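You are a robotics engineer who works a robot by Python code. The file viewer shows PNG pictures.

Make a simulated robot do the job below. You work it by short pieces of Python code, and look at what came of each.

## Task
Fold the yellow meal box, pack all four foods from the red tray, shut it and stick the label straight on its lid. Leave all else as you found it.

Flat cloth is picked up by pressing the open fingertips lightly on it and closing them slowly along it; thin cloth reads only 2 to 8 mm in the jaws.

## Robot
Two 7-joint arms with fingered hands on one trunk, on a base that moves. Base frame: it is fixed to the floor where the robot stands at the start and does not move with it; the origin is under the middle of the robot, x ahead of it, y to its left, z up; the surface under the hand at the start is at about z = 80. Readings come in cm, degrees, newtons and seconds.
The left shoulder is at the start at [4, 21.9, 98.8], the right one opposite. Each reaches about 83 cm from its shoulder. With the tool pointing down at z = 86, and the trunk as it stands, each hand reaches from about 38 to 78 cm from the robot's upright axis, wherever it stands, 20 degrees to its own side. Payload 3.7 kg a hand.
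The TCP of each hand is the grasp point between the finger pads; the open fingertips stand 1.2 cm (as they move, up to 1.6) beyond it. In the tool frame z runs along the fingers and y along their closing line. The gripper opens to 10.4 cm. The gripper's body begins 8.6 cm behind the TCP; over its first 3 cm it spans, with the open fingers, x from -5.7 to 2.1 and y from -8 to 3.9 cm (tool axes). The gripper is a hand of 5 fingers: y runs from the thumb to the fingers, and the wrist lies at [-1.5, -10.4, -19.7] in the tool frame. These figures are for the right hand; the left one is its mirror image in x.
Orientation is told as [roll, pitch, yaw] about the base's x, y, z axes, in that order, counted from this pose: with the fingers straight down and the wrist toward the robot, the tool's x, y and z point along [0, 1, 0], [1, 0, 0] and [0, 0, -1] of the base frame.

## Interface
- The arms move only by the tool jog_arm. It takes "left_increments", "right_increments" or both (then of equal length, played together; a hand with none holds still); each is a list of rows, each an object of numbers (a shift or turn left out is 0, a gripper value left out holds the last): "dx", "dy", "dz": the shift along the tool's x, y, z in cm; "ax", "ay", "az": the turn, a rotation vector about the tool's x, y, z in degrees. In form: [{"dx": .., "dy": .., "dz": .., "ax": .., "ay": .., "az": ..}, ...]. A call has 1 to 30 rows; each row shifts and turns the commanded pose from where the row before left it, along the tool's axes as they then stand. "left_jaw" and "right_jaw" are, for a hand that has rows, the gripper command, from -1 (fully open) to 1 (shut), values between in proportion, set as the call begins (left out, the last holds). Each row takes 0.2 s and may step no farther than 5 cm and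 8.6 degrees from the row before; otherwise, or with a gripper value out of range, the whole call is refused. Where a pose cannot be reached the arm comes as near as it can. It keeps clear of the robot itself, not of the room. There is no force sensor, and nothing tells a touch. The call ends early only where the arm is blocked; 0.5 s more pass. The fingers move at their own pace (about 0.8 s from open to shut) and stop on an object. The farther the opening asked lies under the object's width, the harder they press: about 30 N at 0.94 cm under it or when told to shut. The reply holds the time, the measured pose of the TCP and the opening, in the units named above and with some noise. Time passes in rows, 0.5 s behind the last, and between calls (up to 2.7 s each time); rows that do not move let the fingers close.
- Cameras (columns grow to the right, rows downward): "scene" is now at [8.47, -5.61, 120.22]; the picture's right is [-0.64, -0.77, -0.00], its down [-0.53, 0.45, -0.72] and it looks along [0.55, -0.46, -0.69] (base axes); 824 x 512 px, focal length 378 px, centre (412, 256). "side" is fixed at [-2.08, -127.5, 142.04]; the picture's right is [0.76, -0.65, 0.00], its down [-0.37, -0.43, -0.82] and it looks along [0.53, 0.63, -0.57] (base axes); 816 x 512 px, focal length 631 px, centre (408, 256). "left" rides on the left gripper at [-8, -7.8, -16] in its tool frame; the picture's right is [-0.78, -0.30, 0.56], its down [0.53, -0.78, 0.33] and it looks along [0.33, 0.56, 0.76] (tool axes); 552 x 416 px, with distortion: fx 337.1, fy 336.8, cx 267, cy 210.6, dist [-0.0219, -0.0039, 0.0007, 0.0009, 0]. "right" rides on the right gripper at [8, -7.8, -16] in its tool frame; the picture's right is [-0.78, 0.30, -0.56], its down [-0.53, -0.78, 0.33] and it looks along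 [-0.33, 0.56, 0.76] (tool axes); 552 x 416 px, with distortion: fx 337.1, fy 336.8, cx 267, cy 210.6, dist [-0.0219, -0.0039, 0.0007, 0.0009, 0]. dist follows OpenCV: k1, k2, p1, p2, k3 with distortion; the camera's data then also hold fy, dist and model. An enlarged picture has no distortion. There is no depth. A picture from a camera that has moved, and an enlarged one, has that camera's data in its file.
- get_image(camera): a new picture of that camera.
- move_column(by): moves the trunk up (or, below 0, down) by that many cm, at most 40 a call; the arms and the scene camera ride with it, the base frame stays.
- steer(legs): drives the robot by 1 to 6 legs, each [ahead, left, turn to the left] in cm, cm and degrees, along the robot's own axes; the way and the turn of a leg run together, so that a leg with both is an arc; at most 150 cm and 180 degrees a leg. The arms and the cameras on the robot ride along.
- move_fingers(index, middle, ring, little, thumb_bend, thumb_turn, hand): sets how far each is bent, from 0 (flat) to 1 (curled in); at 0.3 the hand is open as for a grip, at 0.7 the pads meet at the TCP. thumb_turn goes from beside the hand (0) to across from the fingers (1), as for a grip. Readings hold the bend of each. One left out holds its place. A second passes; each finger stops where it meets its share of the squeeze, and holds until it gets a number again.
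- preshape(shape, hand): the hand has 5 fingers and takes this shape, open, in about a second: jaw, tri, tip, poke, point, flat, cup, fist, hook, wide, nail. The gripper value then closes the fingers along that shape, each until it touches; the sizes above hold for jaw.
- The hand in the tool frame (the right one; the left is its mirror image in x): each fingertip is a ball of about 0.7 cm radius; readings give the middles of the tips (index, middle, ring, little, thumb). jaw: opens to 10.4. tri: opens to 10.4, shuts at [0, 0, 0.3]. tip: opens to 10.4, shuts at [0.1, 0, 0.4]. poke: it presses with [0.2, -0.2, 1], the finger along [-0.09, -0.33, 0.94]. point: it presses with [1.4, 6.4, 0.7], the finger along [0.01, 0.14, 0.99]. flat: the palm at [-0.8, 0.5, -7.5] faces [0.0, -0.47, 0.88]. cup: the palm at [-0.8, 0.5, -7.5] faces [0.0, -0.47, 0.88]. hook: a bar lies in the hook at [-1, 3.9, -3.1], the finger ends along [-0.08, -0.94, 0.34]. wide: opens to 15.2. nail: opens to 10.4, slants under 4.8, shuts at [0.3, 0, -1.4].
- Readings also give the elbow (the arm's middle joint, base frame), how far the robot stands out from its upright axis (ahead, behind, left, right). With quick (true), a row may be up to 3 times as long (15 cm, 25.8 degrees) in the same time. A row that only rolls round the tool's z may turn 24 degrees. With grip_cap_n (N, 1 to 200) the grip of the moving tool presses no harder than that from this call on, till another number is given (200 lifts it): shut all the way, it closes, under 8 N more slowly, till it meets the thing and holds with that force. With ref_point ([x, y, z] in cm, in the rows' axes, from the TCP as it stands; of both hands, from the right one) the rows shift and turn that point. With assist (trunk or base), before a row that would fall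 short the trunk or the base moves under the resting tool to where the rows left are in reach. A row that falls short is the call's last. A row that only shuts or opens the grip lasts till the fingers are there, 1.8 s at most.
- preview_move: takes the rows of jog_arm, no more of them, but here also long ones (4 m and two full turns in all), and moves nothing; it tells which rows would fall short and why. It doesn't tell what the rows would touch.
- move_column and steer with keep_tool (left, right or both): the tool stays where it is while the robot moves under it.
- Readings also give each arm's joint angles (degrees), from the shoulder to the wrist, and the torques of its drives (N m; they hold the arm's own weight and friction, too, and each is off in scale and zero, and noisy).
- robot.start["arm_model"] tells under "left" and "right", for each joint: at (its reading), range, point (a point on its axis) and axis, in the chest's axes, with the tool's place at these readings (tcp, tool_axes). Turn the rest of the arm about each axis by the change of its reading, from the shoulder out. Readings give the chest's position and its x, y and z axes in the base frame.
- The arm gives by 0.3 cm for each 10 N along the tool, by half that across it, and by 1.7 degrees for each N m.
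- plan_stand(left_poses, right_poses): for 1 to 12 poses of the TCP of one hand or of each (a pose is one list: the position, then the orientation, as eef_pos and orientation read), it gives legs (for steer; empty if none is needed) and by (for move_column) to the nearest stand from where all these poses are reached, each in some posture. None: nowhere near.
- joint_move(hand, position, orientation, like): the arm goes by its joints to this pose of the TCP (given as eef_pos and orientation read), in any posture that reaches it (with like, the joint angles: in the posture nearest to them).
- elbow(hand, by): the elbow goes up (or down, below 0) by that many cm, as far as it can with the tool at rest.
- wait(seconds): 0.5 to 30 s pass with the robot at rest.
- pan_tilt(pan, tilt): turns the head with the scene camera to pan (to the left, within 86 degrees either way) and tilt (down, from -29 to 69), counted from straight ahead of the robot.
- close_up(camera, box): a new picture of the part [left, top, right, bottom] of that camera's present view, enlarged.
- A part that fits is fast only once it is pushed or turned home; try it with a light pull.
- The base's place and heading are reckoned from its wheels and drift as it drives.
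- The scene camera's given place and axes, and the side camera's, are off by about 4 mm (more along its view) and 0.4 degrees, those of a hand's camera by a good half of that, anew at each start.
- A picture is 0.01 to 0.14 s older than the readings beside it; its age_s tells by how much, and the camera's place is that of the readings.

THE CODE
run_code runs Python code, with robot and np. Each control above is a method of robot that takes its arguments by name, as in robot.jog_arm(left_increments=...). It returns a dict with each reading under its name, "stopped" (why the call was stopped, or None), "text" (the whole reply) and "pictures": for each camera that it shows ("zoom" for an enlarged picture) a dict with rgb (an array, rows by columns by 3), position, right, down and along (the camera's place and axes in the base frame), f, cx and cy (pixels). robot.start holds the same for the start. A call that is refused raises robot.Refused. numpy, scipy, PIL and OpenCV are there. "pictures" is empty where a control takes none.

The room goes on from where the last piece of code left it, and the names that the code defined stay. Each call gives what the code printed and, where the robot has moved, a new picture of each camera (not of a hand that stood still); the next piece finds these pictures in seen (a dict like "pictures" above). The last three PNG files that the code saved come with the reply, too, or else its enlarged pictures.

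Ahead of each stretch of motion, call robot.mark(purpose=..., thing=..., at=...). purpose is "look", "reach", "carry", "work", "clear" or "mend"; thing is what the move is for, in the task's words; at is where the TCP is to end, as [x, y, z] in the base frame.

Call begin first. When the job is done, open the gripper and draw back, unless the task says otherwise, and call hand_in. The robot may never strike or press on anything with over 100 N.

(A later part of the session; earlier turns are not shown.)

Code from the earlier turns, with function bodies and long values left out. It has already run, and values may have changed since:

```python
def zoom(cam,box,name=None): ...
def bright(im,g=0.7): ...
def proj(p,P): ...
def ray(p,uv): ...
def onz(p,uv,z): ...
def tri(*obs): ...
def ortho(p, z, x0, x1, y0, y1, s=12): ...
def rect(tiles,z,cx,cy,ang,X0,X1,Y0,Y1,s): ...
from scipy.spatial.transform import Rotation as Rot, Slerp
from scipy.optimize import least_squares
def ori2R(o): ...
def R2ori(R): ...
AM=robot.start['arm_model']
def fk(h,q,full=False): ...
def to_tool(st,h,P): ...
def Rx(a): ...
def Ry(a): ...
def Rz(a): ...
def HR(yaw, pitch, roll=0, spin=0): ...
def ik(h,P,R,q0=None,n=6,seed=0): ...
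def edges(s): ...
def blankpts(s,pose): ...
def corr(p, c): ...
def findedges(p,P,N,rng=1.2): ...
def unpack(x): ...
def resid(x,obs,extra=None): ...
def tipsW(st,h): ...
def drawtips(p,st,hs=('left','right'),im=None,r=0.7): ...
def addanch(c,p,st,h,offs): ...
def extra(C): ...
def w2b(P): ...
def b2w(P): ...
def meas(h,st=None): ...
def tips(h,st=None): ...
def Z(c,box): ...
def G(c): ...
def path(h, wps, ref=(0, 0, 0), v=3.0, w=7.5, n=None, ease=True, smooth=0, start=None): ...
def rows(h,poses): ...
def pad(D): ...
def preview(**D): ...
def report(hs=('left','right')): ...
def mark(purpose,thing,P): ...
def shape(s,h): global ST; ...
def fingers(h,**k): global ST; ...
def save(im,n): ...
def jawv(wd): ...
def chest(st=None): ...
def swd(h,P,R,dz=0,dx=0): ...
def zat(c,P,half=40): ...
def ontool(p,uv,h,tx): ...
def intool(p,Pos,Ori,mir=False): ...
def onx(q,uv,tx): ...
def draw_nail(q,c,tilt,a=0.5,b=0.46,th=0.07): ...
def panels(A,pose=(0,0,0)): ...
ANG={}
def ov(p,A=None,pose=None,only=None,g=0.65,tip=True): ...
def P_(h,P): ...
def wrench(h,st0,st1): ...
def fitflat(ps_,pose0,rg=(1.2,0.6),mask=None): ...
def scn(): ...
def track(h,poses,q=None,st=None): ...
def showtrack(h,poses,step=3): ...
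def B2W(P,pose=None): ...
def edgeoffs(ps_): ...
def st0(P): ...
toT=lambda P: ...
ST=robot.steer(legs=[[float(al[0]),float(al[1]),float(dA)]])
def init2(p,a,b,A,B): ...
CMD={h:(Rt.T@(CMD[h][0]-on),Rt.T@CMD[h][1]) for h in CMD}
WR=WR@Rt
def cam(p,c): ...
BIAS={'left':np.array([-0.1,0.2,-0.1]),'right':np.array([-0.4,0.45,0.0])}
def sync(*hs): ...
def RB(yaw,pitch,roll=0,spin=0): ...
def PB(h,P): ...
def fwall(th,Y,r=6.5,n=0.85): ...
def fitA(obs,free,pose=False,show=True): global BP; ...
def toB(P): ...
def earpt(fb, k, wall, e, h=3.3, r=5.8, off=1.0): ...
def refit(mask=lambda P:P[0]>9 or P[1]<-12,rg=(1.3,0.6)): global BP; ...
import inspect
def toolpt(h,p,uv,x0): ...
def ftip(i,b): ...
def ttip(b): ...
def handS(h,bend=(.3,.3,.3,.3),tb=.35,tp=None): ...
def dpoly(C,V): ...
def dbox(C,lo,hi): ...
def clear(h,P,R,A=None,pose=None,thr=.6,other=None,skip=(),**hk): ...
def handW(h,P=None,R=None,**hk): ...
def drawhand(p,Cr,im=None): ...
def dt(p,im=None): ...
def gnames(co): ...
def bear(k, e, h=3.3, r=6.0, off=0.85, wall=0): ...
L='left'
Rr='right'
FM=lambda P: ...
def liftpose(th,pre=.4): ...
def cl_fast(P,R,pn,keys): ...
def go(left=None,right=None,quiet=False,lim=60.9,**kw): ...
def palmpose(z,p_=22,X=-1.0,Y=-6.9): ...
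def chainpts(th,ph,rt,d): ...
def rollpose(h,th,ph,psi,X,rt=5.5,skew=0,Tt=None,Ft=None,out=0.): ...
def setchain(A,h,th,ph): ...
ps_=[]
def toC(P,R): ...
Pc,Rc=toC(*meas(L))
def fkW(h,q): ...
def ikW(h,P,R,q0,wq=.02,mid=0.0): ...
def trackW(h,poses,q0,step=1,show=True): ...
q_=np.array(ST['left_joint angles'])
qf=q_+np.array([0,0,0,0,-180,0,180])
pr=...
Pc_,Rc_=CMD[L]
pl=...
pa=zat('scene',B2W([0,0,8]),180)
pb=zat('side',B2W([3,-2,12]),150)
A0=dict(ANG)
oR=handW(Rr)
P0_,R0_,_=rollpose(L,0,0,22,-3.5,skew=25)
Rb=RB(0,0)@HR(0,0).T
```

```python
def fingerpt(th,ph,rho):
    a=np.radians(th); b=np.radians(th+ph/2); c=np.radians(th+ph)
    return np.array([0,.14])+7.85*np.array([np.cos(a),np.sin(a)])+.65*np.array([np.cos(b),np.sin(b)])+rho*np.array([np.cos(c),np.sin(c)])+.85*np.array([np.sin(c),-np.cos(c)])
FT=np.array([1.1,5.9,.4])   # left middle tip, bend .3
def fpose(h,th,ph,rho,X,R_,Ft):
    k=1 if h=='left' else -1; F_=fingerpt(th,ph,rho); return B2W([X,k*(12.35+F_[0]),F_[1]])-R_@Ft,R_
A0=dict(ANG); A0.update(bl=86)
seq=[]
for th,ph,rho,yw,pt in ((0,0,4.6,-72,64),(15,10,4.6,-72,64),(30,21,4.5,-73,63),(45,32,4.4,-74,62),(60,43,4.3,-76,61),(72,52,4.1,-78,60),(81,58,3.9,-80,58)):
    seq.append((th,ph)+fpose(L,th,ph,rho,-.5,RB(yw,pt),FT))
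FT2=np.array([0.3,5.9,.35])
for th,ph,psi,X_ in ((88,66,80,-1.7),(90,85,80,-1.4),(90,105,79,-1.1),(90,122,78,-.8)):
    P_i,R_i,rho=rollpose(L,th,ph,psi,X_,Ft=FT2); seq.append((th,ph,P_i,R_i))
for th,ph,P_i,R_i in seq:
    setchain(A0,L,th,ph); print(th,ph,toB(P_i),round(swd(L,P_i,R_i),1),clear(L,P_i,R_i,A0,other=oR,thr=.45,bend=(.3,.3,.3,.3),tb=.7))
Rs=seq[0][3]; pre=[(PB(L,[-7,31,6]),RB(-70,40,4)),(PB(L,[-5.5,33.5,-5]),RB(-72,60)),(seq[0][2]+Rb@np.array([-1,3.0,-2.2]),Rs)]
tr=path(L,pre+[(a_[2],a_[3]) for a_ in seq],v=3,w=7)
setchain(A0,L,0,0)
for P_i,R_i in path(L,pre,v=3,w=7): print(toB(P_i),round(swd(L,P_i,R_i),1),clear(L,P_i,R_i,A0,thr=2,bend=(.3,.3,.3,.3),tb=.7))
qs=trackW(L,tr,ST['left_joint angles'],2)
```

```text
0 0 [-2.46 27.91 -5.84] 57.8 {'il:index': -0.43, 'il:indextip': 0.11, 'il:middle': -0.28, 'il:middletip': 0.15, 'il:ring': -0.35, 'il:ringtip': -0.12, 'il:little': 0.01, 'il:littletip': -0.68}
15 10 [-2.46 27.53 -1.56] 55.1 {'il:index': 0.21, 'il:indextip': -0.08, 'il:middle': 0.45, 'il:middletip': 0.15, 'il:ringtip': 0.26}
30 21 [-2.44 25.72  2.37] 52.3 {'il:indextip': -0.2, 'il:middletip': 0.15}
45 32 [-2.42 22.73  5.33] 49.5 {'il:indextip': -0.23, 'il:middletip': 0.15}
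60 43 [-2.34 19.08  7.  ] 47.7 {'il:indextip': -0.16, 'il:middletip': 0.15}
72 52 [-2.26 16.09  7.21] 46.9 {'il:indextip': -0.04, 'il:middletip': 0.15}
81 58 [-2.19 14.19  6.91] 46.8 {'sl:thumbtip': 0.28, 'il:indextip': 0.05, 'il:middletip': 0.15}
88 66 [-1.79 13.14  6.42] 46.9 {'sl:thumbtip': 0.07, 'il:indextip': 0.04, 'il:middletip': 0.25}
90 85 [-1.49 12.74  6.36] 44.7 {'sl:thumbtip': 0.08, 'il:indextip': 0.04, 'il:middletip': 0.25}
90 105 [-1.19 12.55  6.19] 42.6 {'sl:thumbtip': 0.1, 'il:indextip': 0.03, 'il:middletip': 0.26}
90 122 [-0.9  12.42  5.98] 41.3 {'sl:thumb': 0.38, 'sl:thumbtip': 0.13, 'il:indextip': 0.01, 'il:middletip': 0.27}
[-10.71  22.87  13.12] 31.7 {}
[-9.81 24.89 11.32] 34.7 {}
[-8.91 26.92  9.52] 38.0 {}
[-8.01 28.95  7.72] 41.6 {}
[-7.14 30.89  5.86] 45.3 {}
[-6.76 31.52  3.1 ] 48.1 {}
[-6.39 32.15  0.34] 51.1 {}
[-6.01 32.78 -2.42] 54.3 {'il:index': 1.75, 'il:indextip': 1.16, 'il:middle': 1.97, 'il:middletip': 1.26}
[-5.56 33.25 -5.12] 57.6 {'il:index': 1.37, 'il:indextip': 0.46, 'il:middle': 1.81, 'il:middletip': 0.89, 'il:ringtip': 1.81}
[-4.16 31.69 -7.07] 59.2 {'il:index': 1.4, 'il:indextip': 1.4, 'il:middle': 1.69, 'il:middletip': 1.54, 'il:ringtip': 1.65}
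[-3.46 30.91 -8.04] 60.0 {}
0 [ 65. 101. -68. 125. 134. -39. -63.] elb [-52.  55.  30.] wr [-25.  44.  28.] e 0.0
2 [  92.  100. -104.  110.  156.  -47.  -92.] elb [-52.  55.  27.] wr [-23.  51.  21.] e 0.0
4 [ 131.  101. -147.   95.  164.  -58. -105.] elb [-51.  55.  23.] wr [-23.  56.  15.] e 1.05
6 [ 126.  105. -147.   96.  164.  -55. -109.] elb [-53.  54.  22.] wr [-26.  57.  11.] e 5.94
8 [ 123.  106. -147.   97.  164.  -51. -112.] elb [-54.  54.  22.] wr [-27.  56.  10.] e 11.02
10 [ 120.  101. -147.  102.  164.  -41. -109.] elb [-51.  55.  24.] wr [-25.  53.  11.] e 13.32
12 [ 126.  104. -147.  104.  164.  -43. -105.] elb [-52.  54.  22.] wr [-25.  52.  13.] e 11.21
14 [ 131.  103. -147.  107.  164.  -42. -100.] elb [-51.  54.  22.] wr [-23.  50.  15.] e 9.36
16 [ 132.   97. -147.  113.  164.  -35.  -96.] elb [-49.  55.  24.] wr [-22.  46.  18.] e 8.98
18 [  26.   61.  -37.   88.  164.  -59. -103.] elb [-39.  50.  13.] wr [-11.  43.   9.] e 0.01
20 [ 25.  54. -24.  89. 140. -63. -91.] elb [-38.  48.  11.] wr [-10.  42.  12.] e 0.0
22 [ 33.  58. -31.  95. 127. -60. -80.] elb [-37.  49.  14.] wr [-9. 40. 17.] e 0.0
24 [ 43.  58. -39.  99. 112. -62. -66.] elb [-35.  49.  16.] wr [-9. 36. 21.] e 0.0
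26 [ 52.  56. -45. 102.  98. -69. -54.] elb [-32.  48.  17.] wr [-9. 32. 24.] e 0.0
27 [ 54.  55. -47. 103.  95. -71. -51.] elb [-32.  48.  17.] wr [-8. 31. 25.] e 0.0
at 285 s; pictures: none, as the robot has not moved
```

```python
qs=trackW(L,tr[::-1],[30,40,-15,103,95,-71,-51],2)
preview(left=tr)
```

```text
0 [ 42.  44. -25. 103.  84. -85. -52.] elb [-31.  44.  11.] wr [-8. 31. 25.] e 0.0
2 [ 36.  44. -19. 101.  92. -81. -57.] elb [-33.  44.  10.] wr [-9. 35. 23.] e 0.0
4 [ 28.  42. -10.  97. 102. -78. -66.] elb [-36.  44.   7.] wr [-9. 38. 19.] e 0.0
6 [ 21.  38.  -3.  92. 112. -78. -74.] elb [-37.  42.   5.] wr [-10.  41.  14.] e 0.0
8 [ 17.  33.   3.  87. 120. -79. -80.] elb [-39.  40.   3.] wr [-10.  43.  10.] e 0.0
10 [ 12.  33.   9.  87. 125. -78. -77.] elb [-41.  41.   2.] wr [-13.  46.   8.] e 0.0
12 [  9.  35.  15.  80. 129. -83. -82.] elb [-42.  42.   3.] wr [-15.  51.   6.] e 0.0
14 [ 10.  36.  16.  67. 131. -90. -91.] elb [-42.  42.   3.] wr [-16.  55.   1.] e 0.0
16 [  14.   38.    6.   51.  136.  -95. -104.] elb [-41.  43.   4.] wr [-16.  56.  -5.] e 0.0
18 [  20.   41.   -4.   32.  141. -104. -114.] elb [-38.  44.   6.] wr [-18.  59.  -8.] e 0.0
20 [   4.   48.    7.   58.  141.  -93. -103.] elb [-45.  47.   7.] wr [-20.  61.  -1.] e 0.0
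22 [ -9.  55.  17.  82. 137. -79. -91.] elb [-49.  49.  10.] wr [-21.  58.   9.] e 0.0
24 [-19.  61.  28. 101. 130. -69. -76.] elb [-51.  51.  13.] wr [-22.  54.  17.] e 0.0
26 [-25.  66.  36. 118. 118. -61. -57.] elb [-52.  53.  16.] wr [-24.  47.  25.] e 0.0
27 [-26.  71.  39. 125. 112. -59. -45.] elb [-51.  54.  19.] wr [-25.  44.  28.] e 0.0
28 left hand would fall short: row 5, 6, 7, 8, 9, 10, 11 (row 5: joint 3, 5 at its end (1 is at the shoulder); short by 1.5 cm and 3.0 degrees; another posture of the arm reaches the last pose; with assist the robot looks for a place from which the rows are in reach)
left fingertips at the last pose, as now bent (base frame): [[35.8, -8.0, 85.6], [36.6, -11.5, 86.1], [37.8, -12.9, 86.9], [38.9, -12.8, 89.0], [37.0, -3.2, 85.3]]
at 285 s; pictures: scene, side
```

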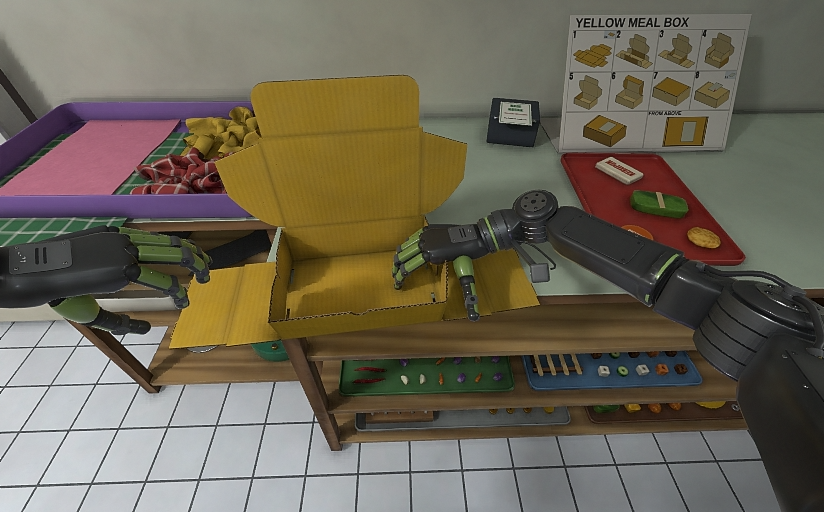

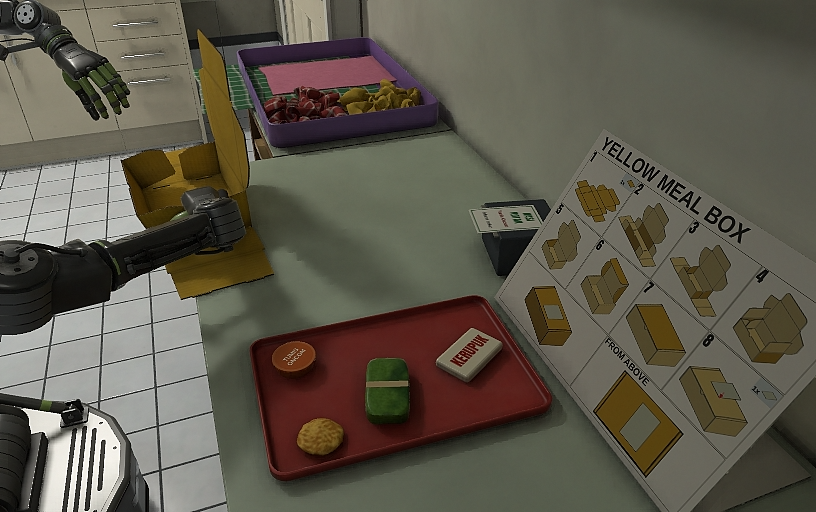

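```python
def pv(**D):
    import io,contextlib
    b_=io.StringIO()
    with contextlib.redirect_stdout(b_): preview(**D)
    return b_.getvalue().split('\n')[0][:260]
under=(seq[0][2]+Rb@np.array([-.5,2.0,-1.8]),Rs)
for nm_,pre in (('A',[(PB(L,[-3,30,10]),RB(-72,26,4)),(PB(L,[-2.5,34.5,2]),RB(-72,46)),(PB(L,[-3.5,34.5,-5.8]),RB(-72,60)),under]),
            ('B',[(PB(L,[-4,31,6]),RB(-74,22,4)),(PB(L,[-3,35.5,0]),RB(-74,40)),(PB(L,[-3.5,34.8,-5.8]),RB(-73,57)),under])):
    tr=path(L,pre+[(a_[2],a_[3]) for a_ in seq],v=3.6,w=8)
    print(nm_,len(tr),round(max(swd(L,*q_) for q_ in tr),1),pv(left=tr[:30]))
    setchain(A0,L,0,0)
    print([clear(L,P_i,R_i,A0,thr=1,bend=(.3,.3,.3,.3),tb=.7) for P_i,R_i in path(L,pre,v=2,w=7)])
```

```text
A 25 59.6 25 every row is in reach
[{}, {}, {}, {}, {}, {}, {}, {}, {}, {}, {}, {}, {}, {}, {}, {}, {}, {}]
B 25 59.5 25 every row is in reach
[{}, {}, {}, {}, {}, {}, {}, {}, {}, {}, {}, {}, {}, {}, {}, {}, {}, {}]
at 285 s; pictures: scene, side
```

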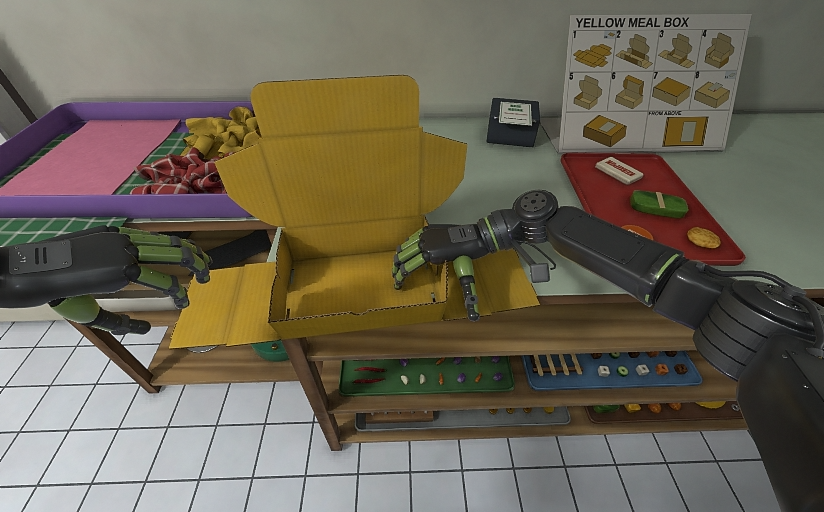

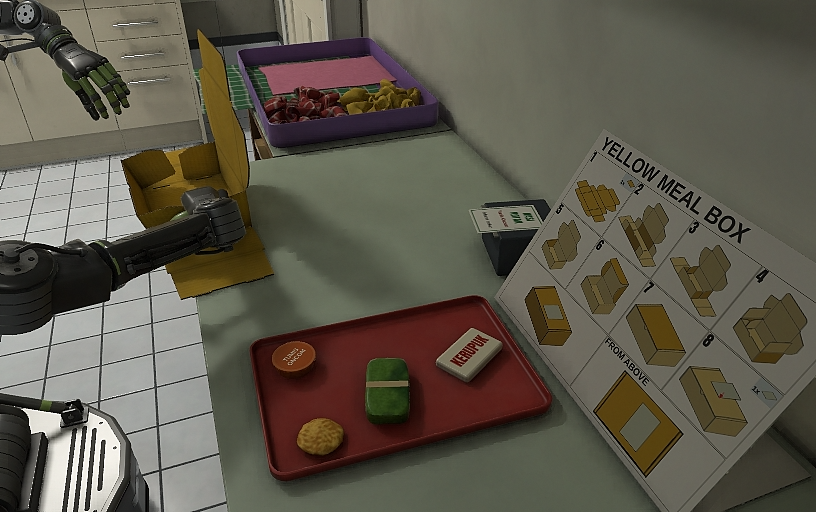

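```python
p=G('scene'); print([onz(p,uv_,0) for uv_ in ((125,222),(70,262),(2,262))])
mark('reach','left side wall of the yellow meal box',under[0])
r_=fingers(L,index=.3,middle=.3,ring=.3,little=.3,thumb_bend=.7,thumb_turn=.97)
pre=[(PB(L,[-4,31,6]),RB(-74,22,4)),(PB(L,[-3,35.5,0]),RB(-74,40)),(PB(L,[-3.5,34.8,-5.8]),RB(-73,57)),(under[0]-BIAS[L],under[1])]
pl=path(L,pre,v=3,w=7)
r_=go(left=pl)
print(ST['left_bend'],ST['left_fingertips'],[toB(t_) for t_ in tips(L)])
pa=zat('scene',B2W([0,18,2]),130); save(ov(pa),'a.png')
```

```text
[array([15.97, 55.94,  0.  ]), array([ 5.07, 60.28,  0.  ]), array([ 5.44, 72.44,  0.  ])]
left [0.31, 0.3, 0.3, 0.3, 0.73, 0.99] [[-0.63, 5.72, 0.35], [1.09, 5.76, 0.45], [2.72, 5.96, -0.06], [4.29, 5.74, -1.93], [-0.35, -0.87, 0.33]]
left tcp [-8.96 37.15 -7.68] err [ 0.2   0.17 -0.06] [ 0.1 -0.1 -0.4] w 5.09 q [22.4, 43.9, -19.1, 32.1, 153.3, -100.6, -118.0] elb [-38.  44.   7.]
    tips [[-8.4, 34.3, -2.7], [-6.81, 34.87, -2.56], [-5.44, 35.9, -2.3], [-4.73, 38.16, -1.67], [-9.31, 37.09, -8.61]] tq [7.89, 10.12, 3.14, 3.34, 1.11, -0.51, 0.18]
[0.31, 0.3, 0.3, 0.3, 0.73, 0.99] [[-0.63, 5.72, 0.35], [1.05, 5.9, 0.4], [2.72, 5.96, -0.06], [4.29, 5.74, -1.93], [-0.35, -0.87, 0.33]] [array([-2.65, 27.02, -2.7 ]), array([-1.01, 27.41, -2.56]), array([ 0.46, 28.29, -2.3 ]), array([ 1.42, 30.46, -1.67]), array([-3.25, 29.89, -8.61])]
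at 291 s; pictures: scene, left, side, a.png
```

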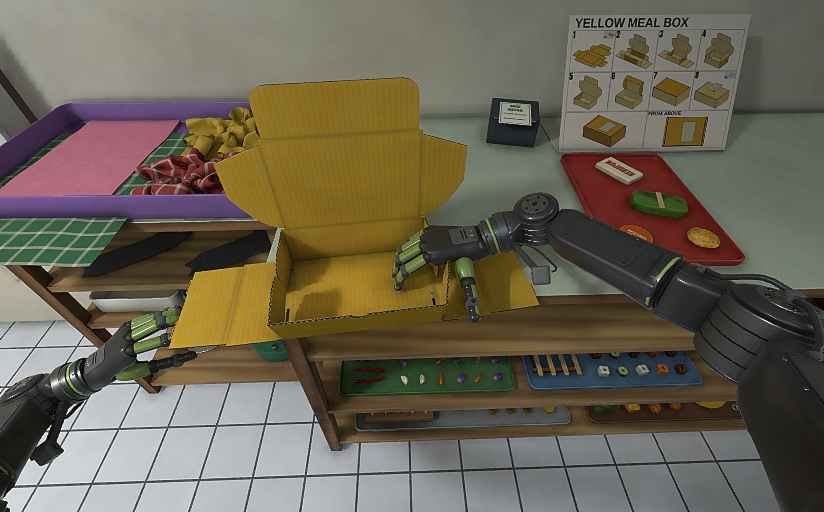

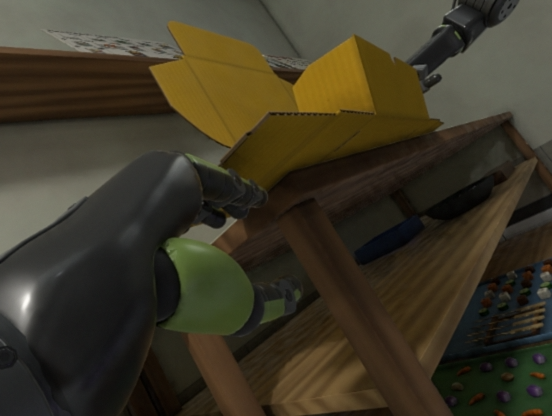

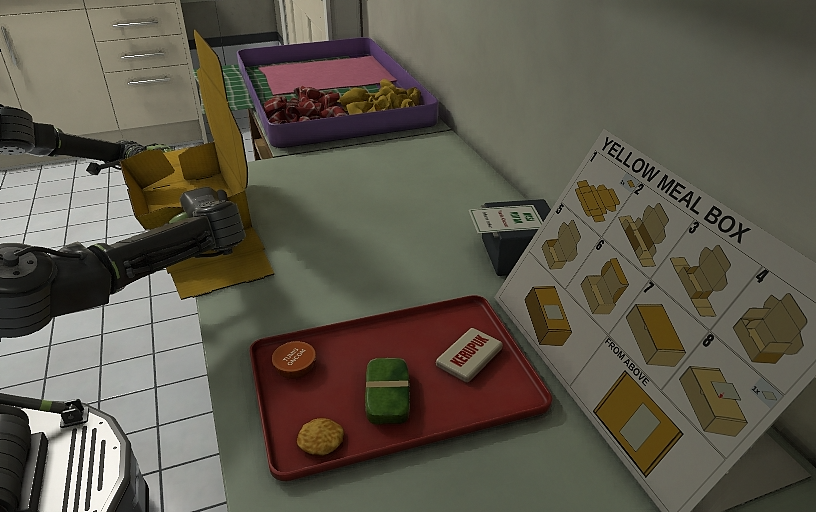

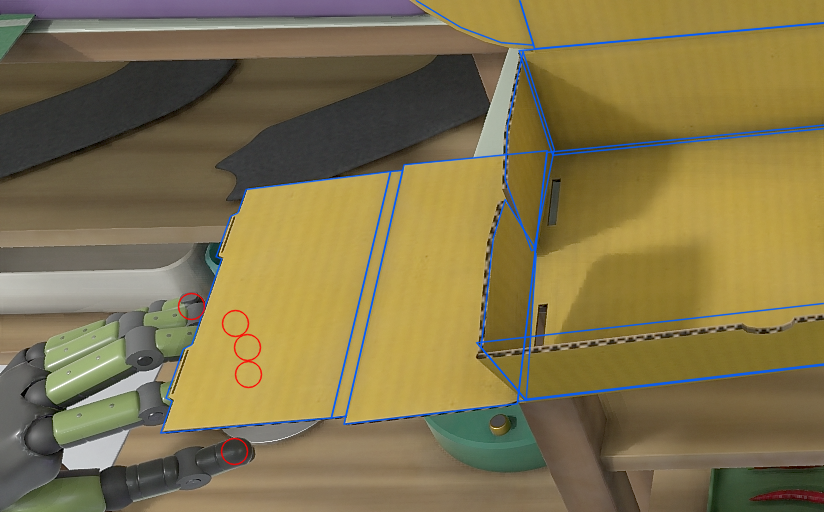

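```python
report(('right',)); print([toB(t_) for t_ in tips(Rr)], ANG)
pa=zat('scene',B2W([0,0,8]),180); save(ov(pa),'a.png')
pb=zat('side',B2W([3,-2,12]),150); save(ov(pb),'b.png')
```

```text
right tcp [-2.66 -1.48 -0.02] err [-0.15  0.09  0.82] [ 0.7 -1.   0.4] w 13.07 q [66.4, 28.7, -78.4, 65.7, 141.0, -60.4, -88.8] elb [-24. -35.  16.]
    tips [[-3.6, 1.48, 1.32], [-1.68, 1.2, 0.92], [-0.29, 1.1, 1.46], [1.21, 0.87, 2.61], [-12.74, -9.24, 5.15]] tq [13.43, 0.26, 0.82, -0.34, -1.62, 0.61, 0.03]
[array([-1.44, -6.12,  1.32]), array([ 0.44, -6.62,  0.92]), array([ 1.81, -6.86,  1.46]), array([ 3.27, -7.26,  2.61]), array([-11.69, -15.79,   5.15])] {'f': 75, 'fl': 92, 'fr': 86, 'bl': np.float64(86.60498002223139), 'b': 89, 'lid': 0, 'br': 82, 'dr': np.float64(-1.7084514352490572)}
at 291 s; pictures: a.png, b.png
```

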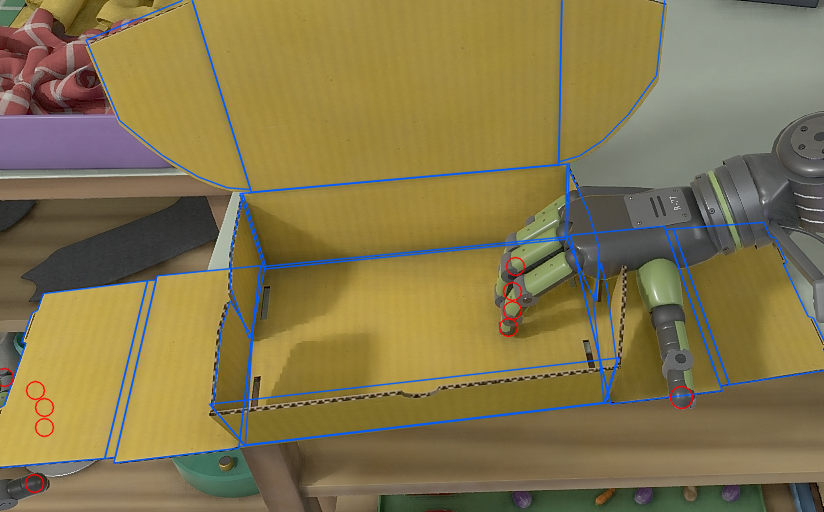

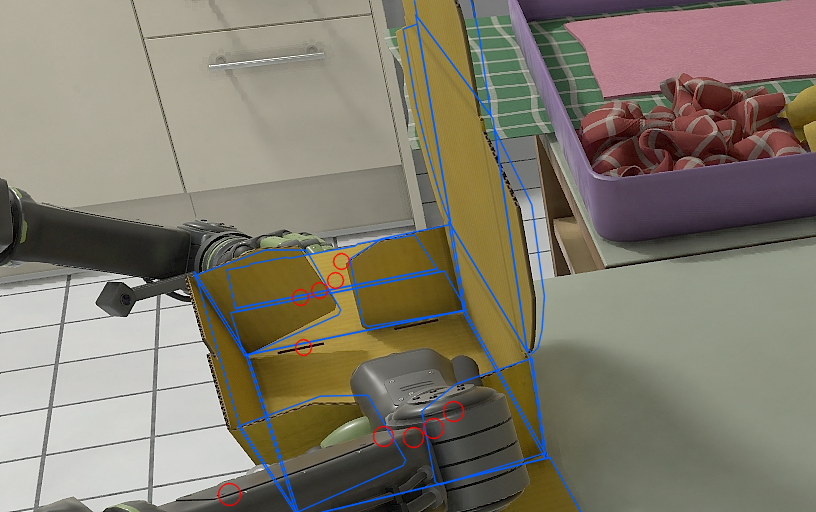

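```python
ANG['f']=71; ANG['b']=89.5; ANG['lid']=1
BIAS[L]=np.array([.15,.12,-.03])
pl=path(L,[(a_[2]-BIAS[L],a_[3]) for a_ in seq[:7]],v=1.8,w=5)
print(len(pl),pv(left=pl))
mark('work','left side wall of the yellow meal box',pl[-1][0])
r_=go(left=pl)
setchain(ANG,L,81,58)
print([toB(t_) for t_ in tips(L)])
pa=zat('scene',B2W([0,10,8]),130); save(ov(pa),'a.png')
pb=zat('side',B2W([0,10,8]),100); save(ov(pb),'b.png')
```

```text
15 15 every row is in reach
left tcp [-6.38 21.5   6.97] err [0.31 0.02 0.03] [-0.4  0.1 -0.4] w 5.27 q [14.5, 40.5, -3.1, 87.1, 132.8, -71.3, -80.7] elb [-40.  43.   5.]
    tips [[-6.21, 18.07, 11.85], [-4.25, 18.39, 11.8], [-2.91, 19.3, 12.07], [-1.86, 21.37, 12.85], [-6.77, 21.57, 6.06]] tq [7.96, 6.07, 3.49, 5.02, 0.75, 0.16, 0.1]
[array([-2.23, 10.65, 11.85]), array([-0.25, 10.76, 11.8 ]), array([ 1.18, 11.51, 12.07]), array([ 2.45, 13.46, 12.85]), array([-2.41, 14.19,  6.06])]
at 295 s; pictures: scene, left, side, a.png, b.png
```

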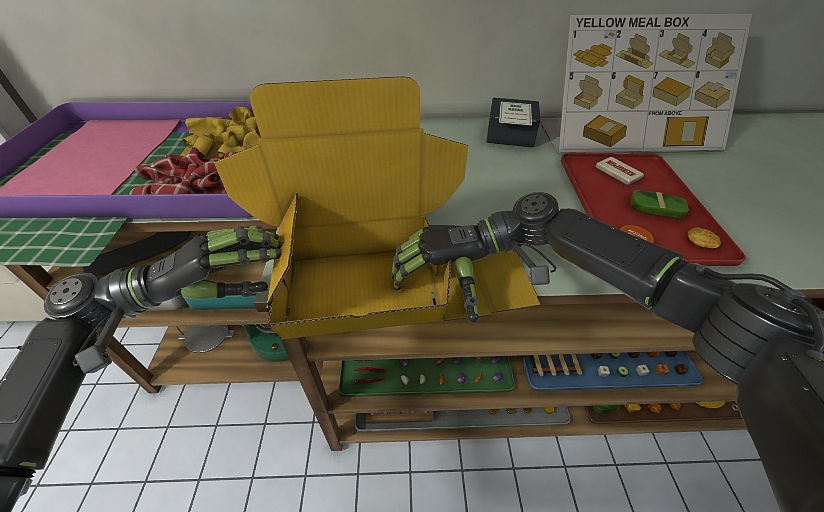

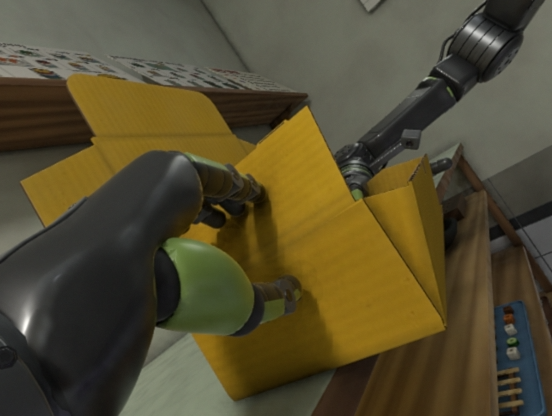

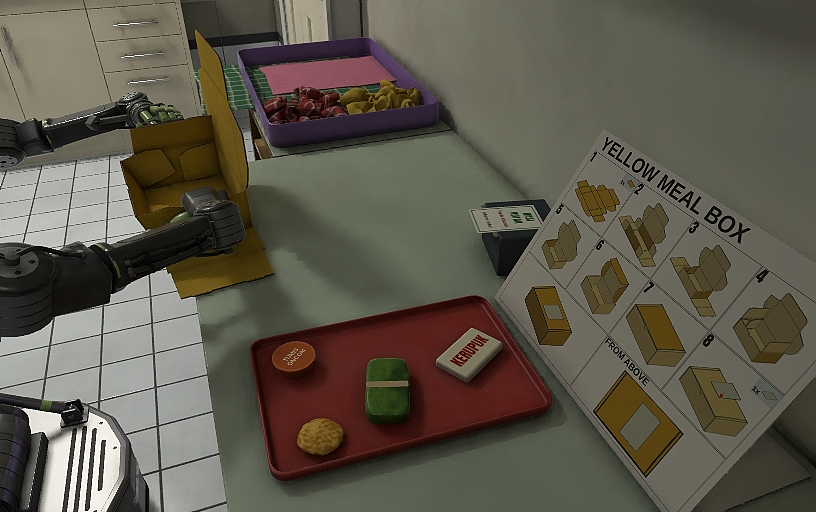

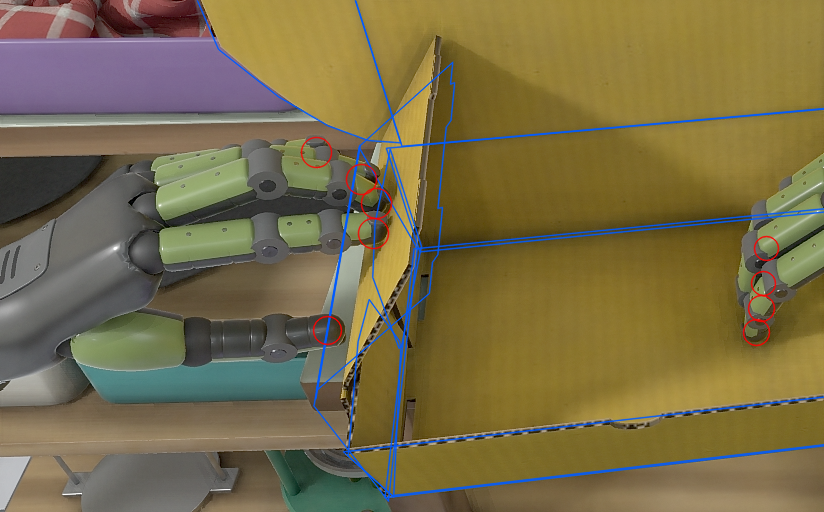

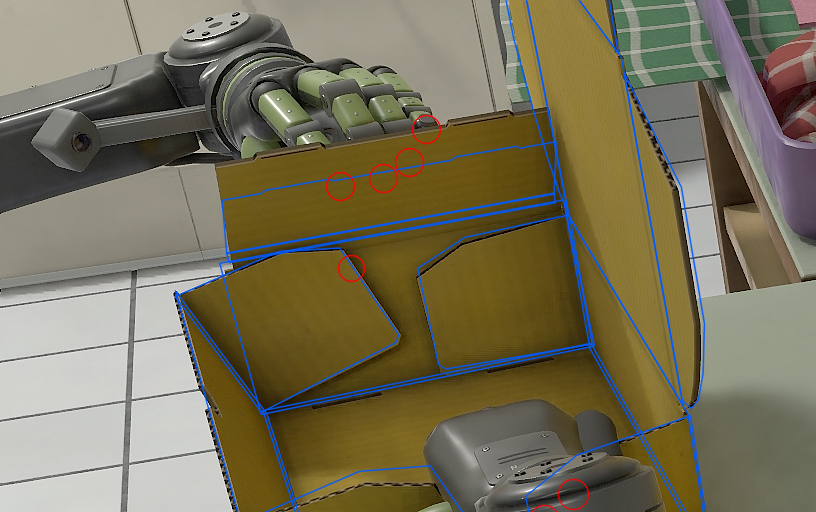

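```python
BIAS[L]=np.array([.25,.05,.0])
TT=np.array([-.35,-.87,.33]); FT2=np.array([-.2,5.75,.38])
ws=[]
for th,ph,psi,X_ in ((90,55,80,-2.2),(90,70,80,-2.0),(90,85,80,-1.8),(90,100,79,-1.6),(90,115,78,-1.4)):
    P_i,R_i,rho=rollpose(L,th,ph,psi,X_,Tt=TT,Ft=FT2,out=.05); ws.append((P_i-BIAS[L],R_i)); print(ph,round(rho,1),toB(P_i+R_i@TT),toB(P_i+R_i@FT2))
pl=path(L,ws,v=1.0,w=5)
print(len(pl),pv(left=pl))
mark('work','left inner wall of the yellow meal box',pl[-1][0])
r_=go(left=pl)
setchain(ANG,L,90,115)
print([toB(t_) for t_ in tips(L)],ST['left_fingertips']); print([toB(t_) for t_ in tips(Rr)])
pa=zat('scene',B2W([0,10,6]),110); save(ov(pa),'a.png')
pb=zat('side',B2W([0,10,6]),90); save(ov(pb),'b.png')
pc=zat('right',B2W([-2,12,6]),90); save(ov(pc,only=['f','fl','sl','il','ol']),'c.png')
```

```text
55 3.5 [-2.2  13.25  5.64] [-2.2   9.74 11.26]
70 3.7 [-2.   13.25  5.64] [-2.    8.85 10.58]
85 4.1 [-1.8  13.25  5.64] [-1.8   8.    9.67]
100 4.6 [-1.6  13.25  5.64] [-1.6   7.25  8.45]
115 5.2 [-1.4  13.25  5.64] [-1.4   6.75  6.9 ]
12 12 every row is in reach
left tcp [-5.19 20.22  8.27] err [0.39 0.28 2.07] [-4.3 -2.1  0.4] w 5.46 q [39.2, 52.5, -25.7, 102.8, 99.2, -71.3, -56.5] elb [-34.  47.  13.]
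    tips [[-5.21, 14.31, 9.52], [-3.72, 14.72, 9.79], [-2.04, 14.97, 10.48], [-1.11, 15.8, 12.62], [-5.51, 20.93, 7.65]] tq [-3.58, 3.38, -6.73, 1.02, -2.59, -3.91, -0.1]
[array([-1.65,  6.8 ,  9.52]), array([-0.12,  7.05,  9.79]), array([ 1.58,  7.12, 10.48]), array([ 2.59,  7.84, 12.62]), array([-1.23, 13.41,  7.65])] [[-0.59, 6.01, 0.24], [0.96, 5.81, 0.29], [2.78, 5.89, 0.02], [4.29, 5.74, -1.93], [-0.35, -0.87, 0.33]]
[array([-1.4 , -6.11,  1.3 ]), array([ 0.22, -6.69,  1.19]), array([ 1.85, -6.86,  1.46]), array([ 3.31, -7.24,  2.62]), array([-11.69, -15.68,   5.25])]
at 298 s; pictures: scene, left, side, a.png, b.png, c.png
```

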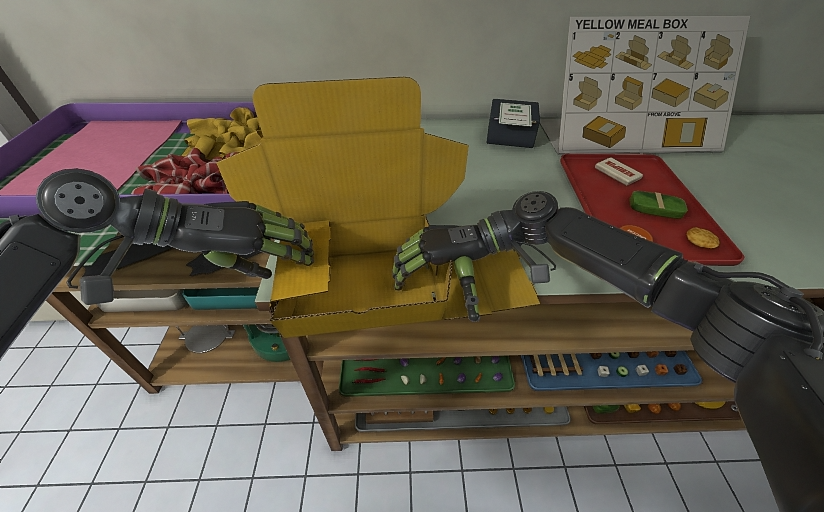

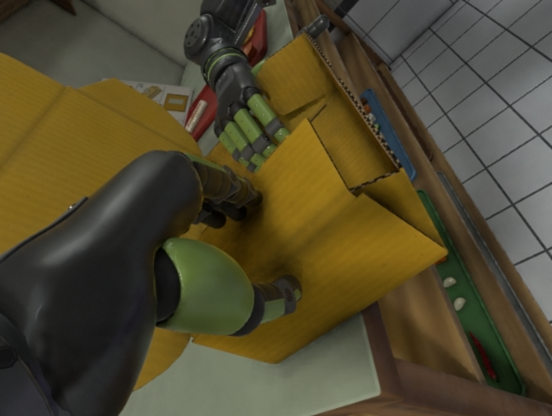

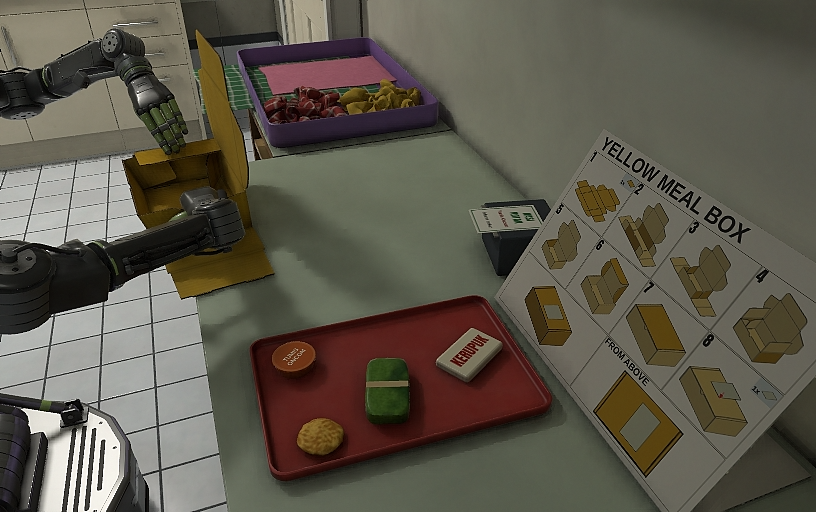

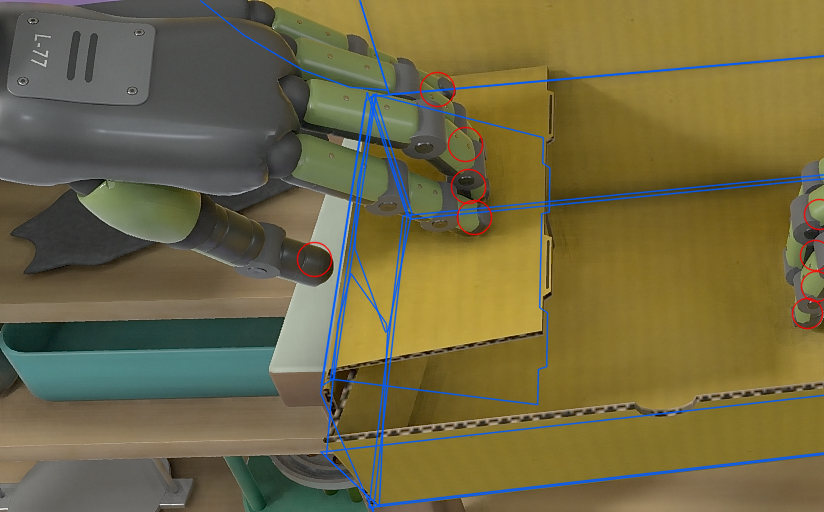

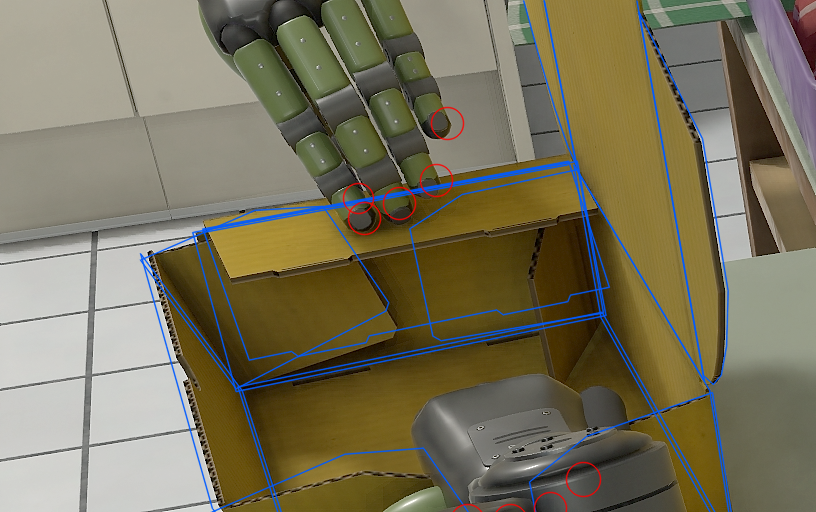

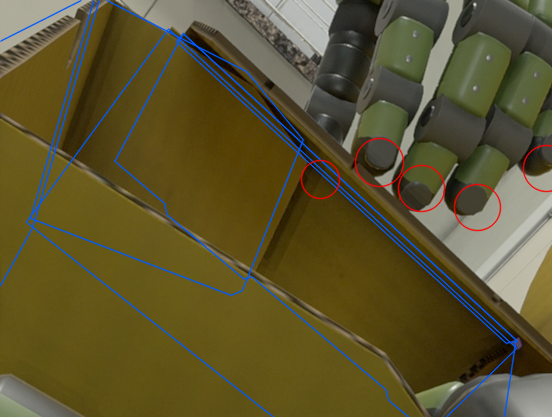

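```python
setchain(ANG,L,90,88)
pa=zat('side',B2W([4,10,5]),42); save(bright(pa) if False else pa['rgb'],'a0.png')
def gam(im,g=.6): return (255*(np.array(im)/255.)**g).astype(np.uint8)
save(gam(pa['rgb']),'a.png')
pb=zat('side',B2W([-5,12,6]),42); save(gam(pb['rgb']),'b.png')
pc=zat('right',B2W([3,11,6]),80); save(gam(pc['rgb']),'c.png')
```

```text
at 298 s; pictures: a.png, b.png, c.png
```

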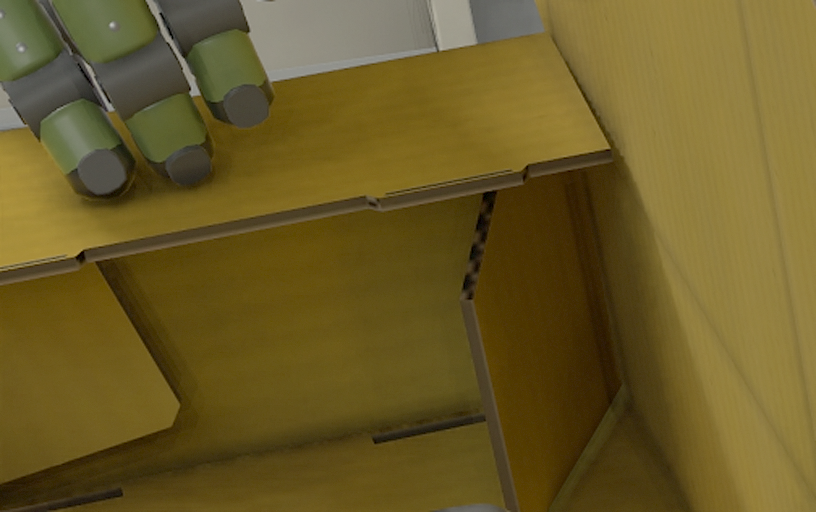

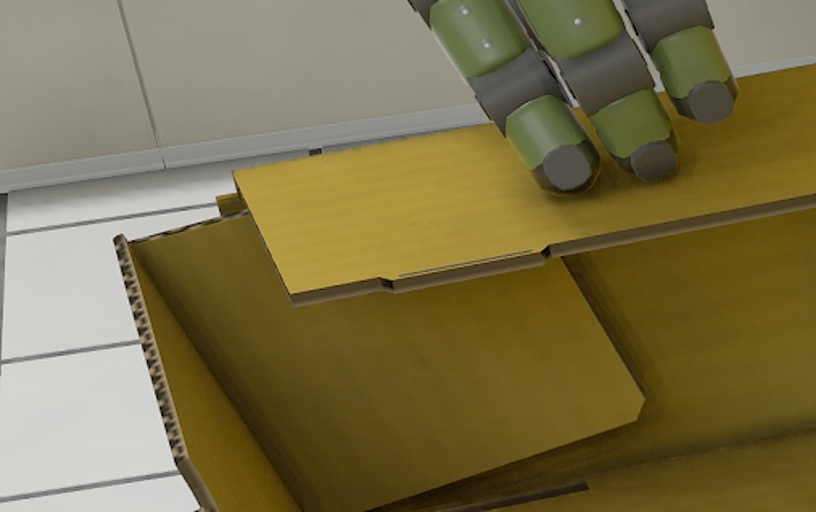

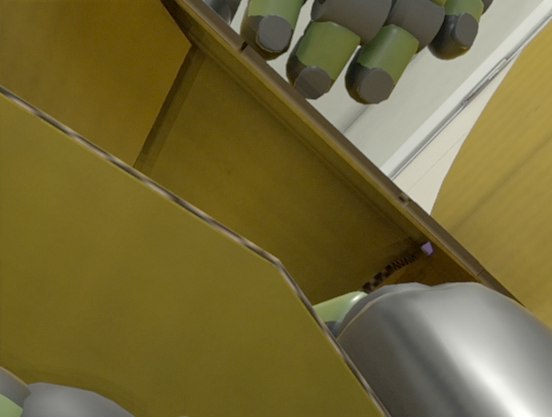

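```python
ws=[]
for th,ph,psi,X_ in ((90,100,79,-1.6),(90,85,80,-1.7),(90,68,80,-1.8)):
    P_i,R_i,rho=rollpose(L,th,ph,psi,X_,Tt=TT,Ft=FT2,out=.15); ws.append((P_i-BIAS[L],R_i))
pl=path(L,ws,v=1.0,w=5)
mark('mend','left inner wall of the yellow meal box',pl[-1][0])
r_=go(left=pl)
setchain(ANG,L,90,66); ANG['f']=74
report(('right',))
print([toB(t_) for t_ in tips(L)],ST['left_fingertips']); print([toB(t_) for t_ in tips(Rr)])
pa=zat('scene',B2W([0,10,6]),110); save(ov(pa),'a.png')
pb=zat('side',B2W([0,10,6]),75); save(ov(pb),'b.png')
```

```text
left tcp [-5.95 20.73  6.52] err [ 0.08  0.22 -0.04] [-0.2  0.2 -0.2] w 4.12 q [19.0, 43.0, -7.6, 88.6, 127.4, -71.6, -82.9] elb [-39.  44.   6.]
    tips [[-5.95, 16.8, 10.65], [-4.57, 16.92, 10.99], [-2.91, 17.44, 11.5], [-2.02, 19.42, 12.67], [-6.47, 20.57, 6.54]] tq [9.07, 6.71, 4.47, 4.58, 1.24, 0.3, 0.24]
right tcp [-2.45 -1.38  0.  ] err [0.06 0.18 0.84] [-0.  -1.7  0.1] w 13.07 q [66.7, 28.9, -78.8, 66.4, 140.2, -59.5, -88.4] elb [-24. -35.  17.]
    tips [[-3.39, 1.6, 1.29], [-1.73, 1.34, 1.25], [-0.08, 1.21, 1.47], [1.4, 0.98, 2.64], [-12.63, -9.02, 5.16]] tq [15.0, 1.4, 0.69, 0.55, -0.95, 0.11, 0.54]
[array([-2.11,  9.35, 10.65]), array([-0.73,  9.32, 10.99]), array([ 0.98,  9.67, 11.5 ]), array([ 2.08, 11.54, 12.67]), array([-2.22, 13.16,  6.54])] [[-0.35, 5.69, 0.29], [1.05, 5.94, 0.33], [2.84, 6.07, 0.04], [4.29, 5.74, -1.93], [-0.53, 0.1, -0.02]]
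[array([-1.22, -6.03,  1.29]), array([ 0.41, -6.47,  1.25]), array([ 2.03, -6.78,  1.47]), array([ 3.48, -7.17,  2.64]), array([-11.55, -15.58,   5.16])]
at 301 s; pictures: scene, left, side, a.png, b.png
```

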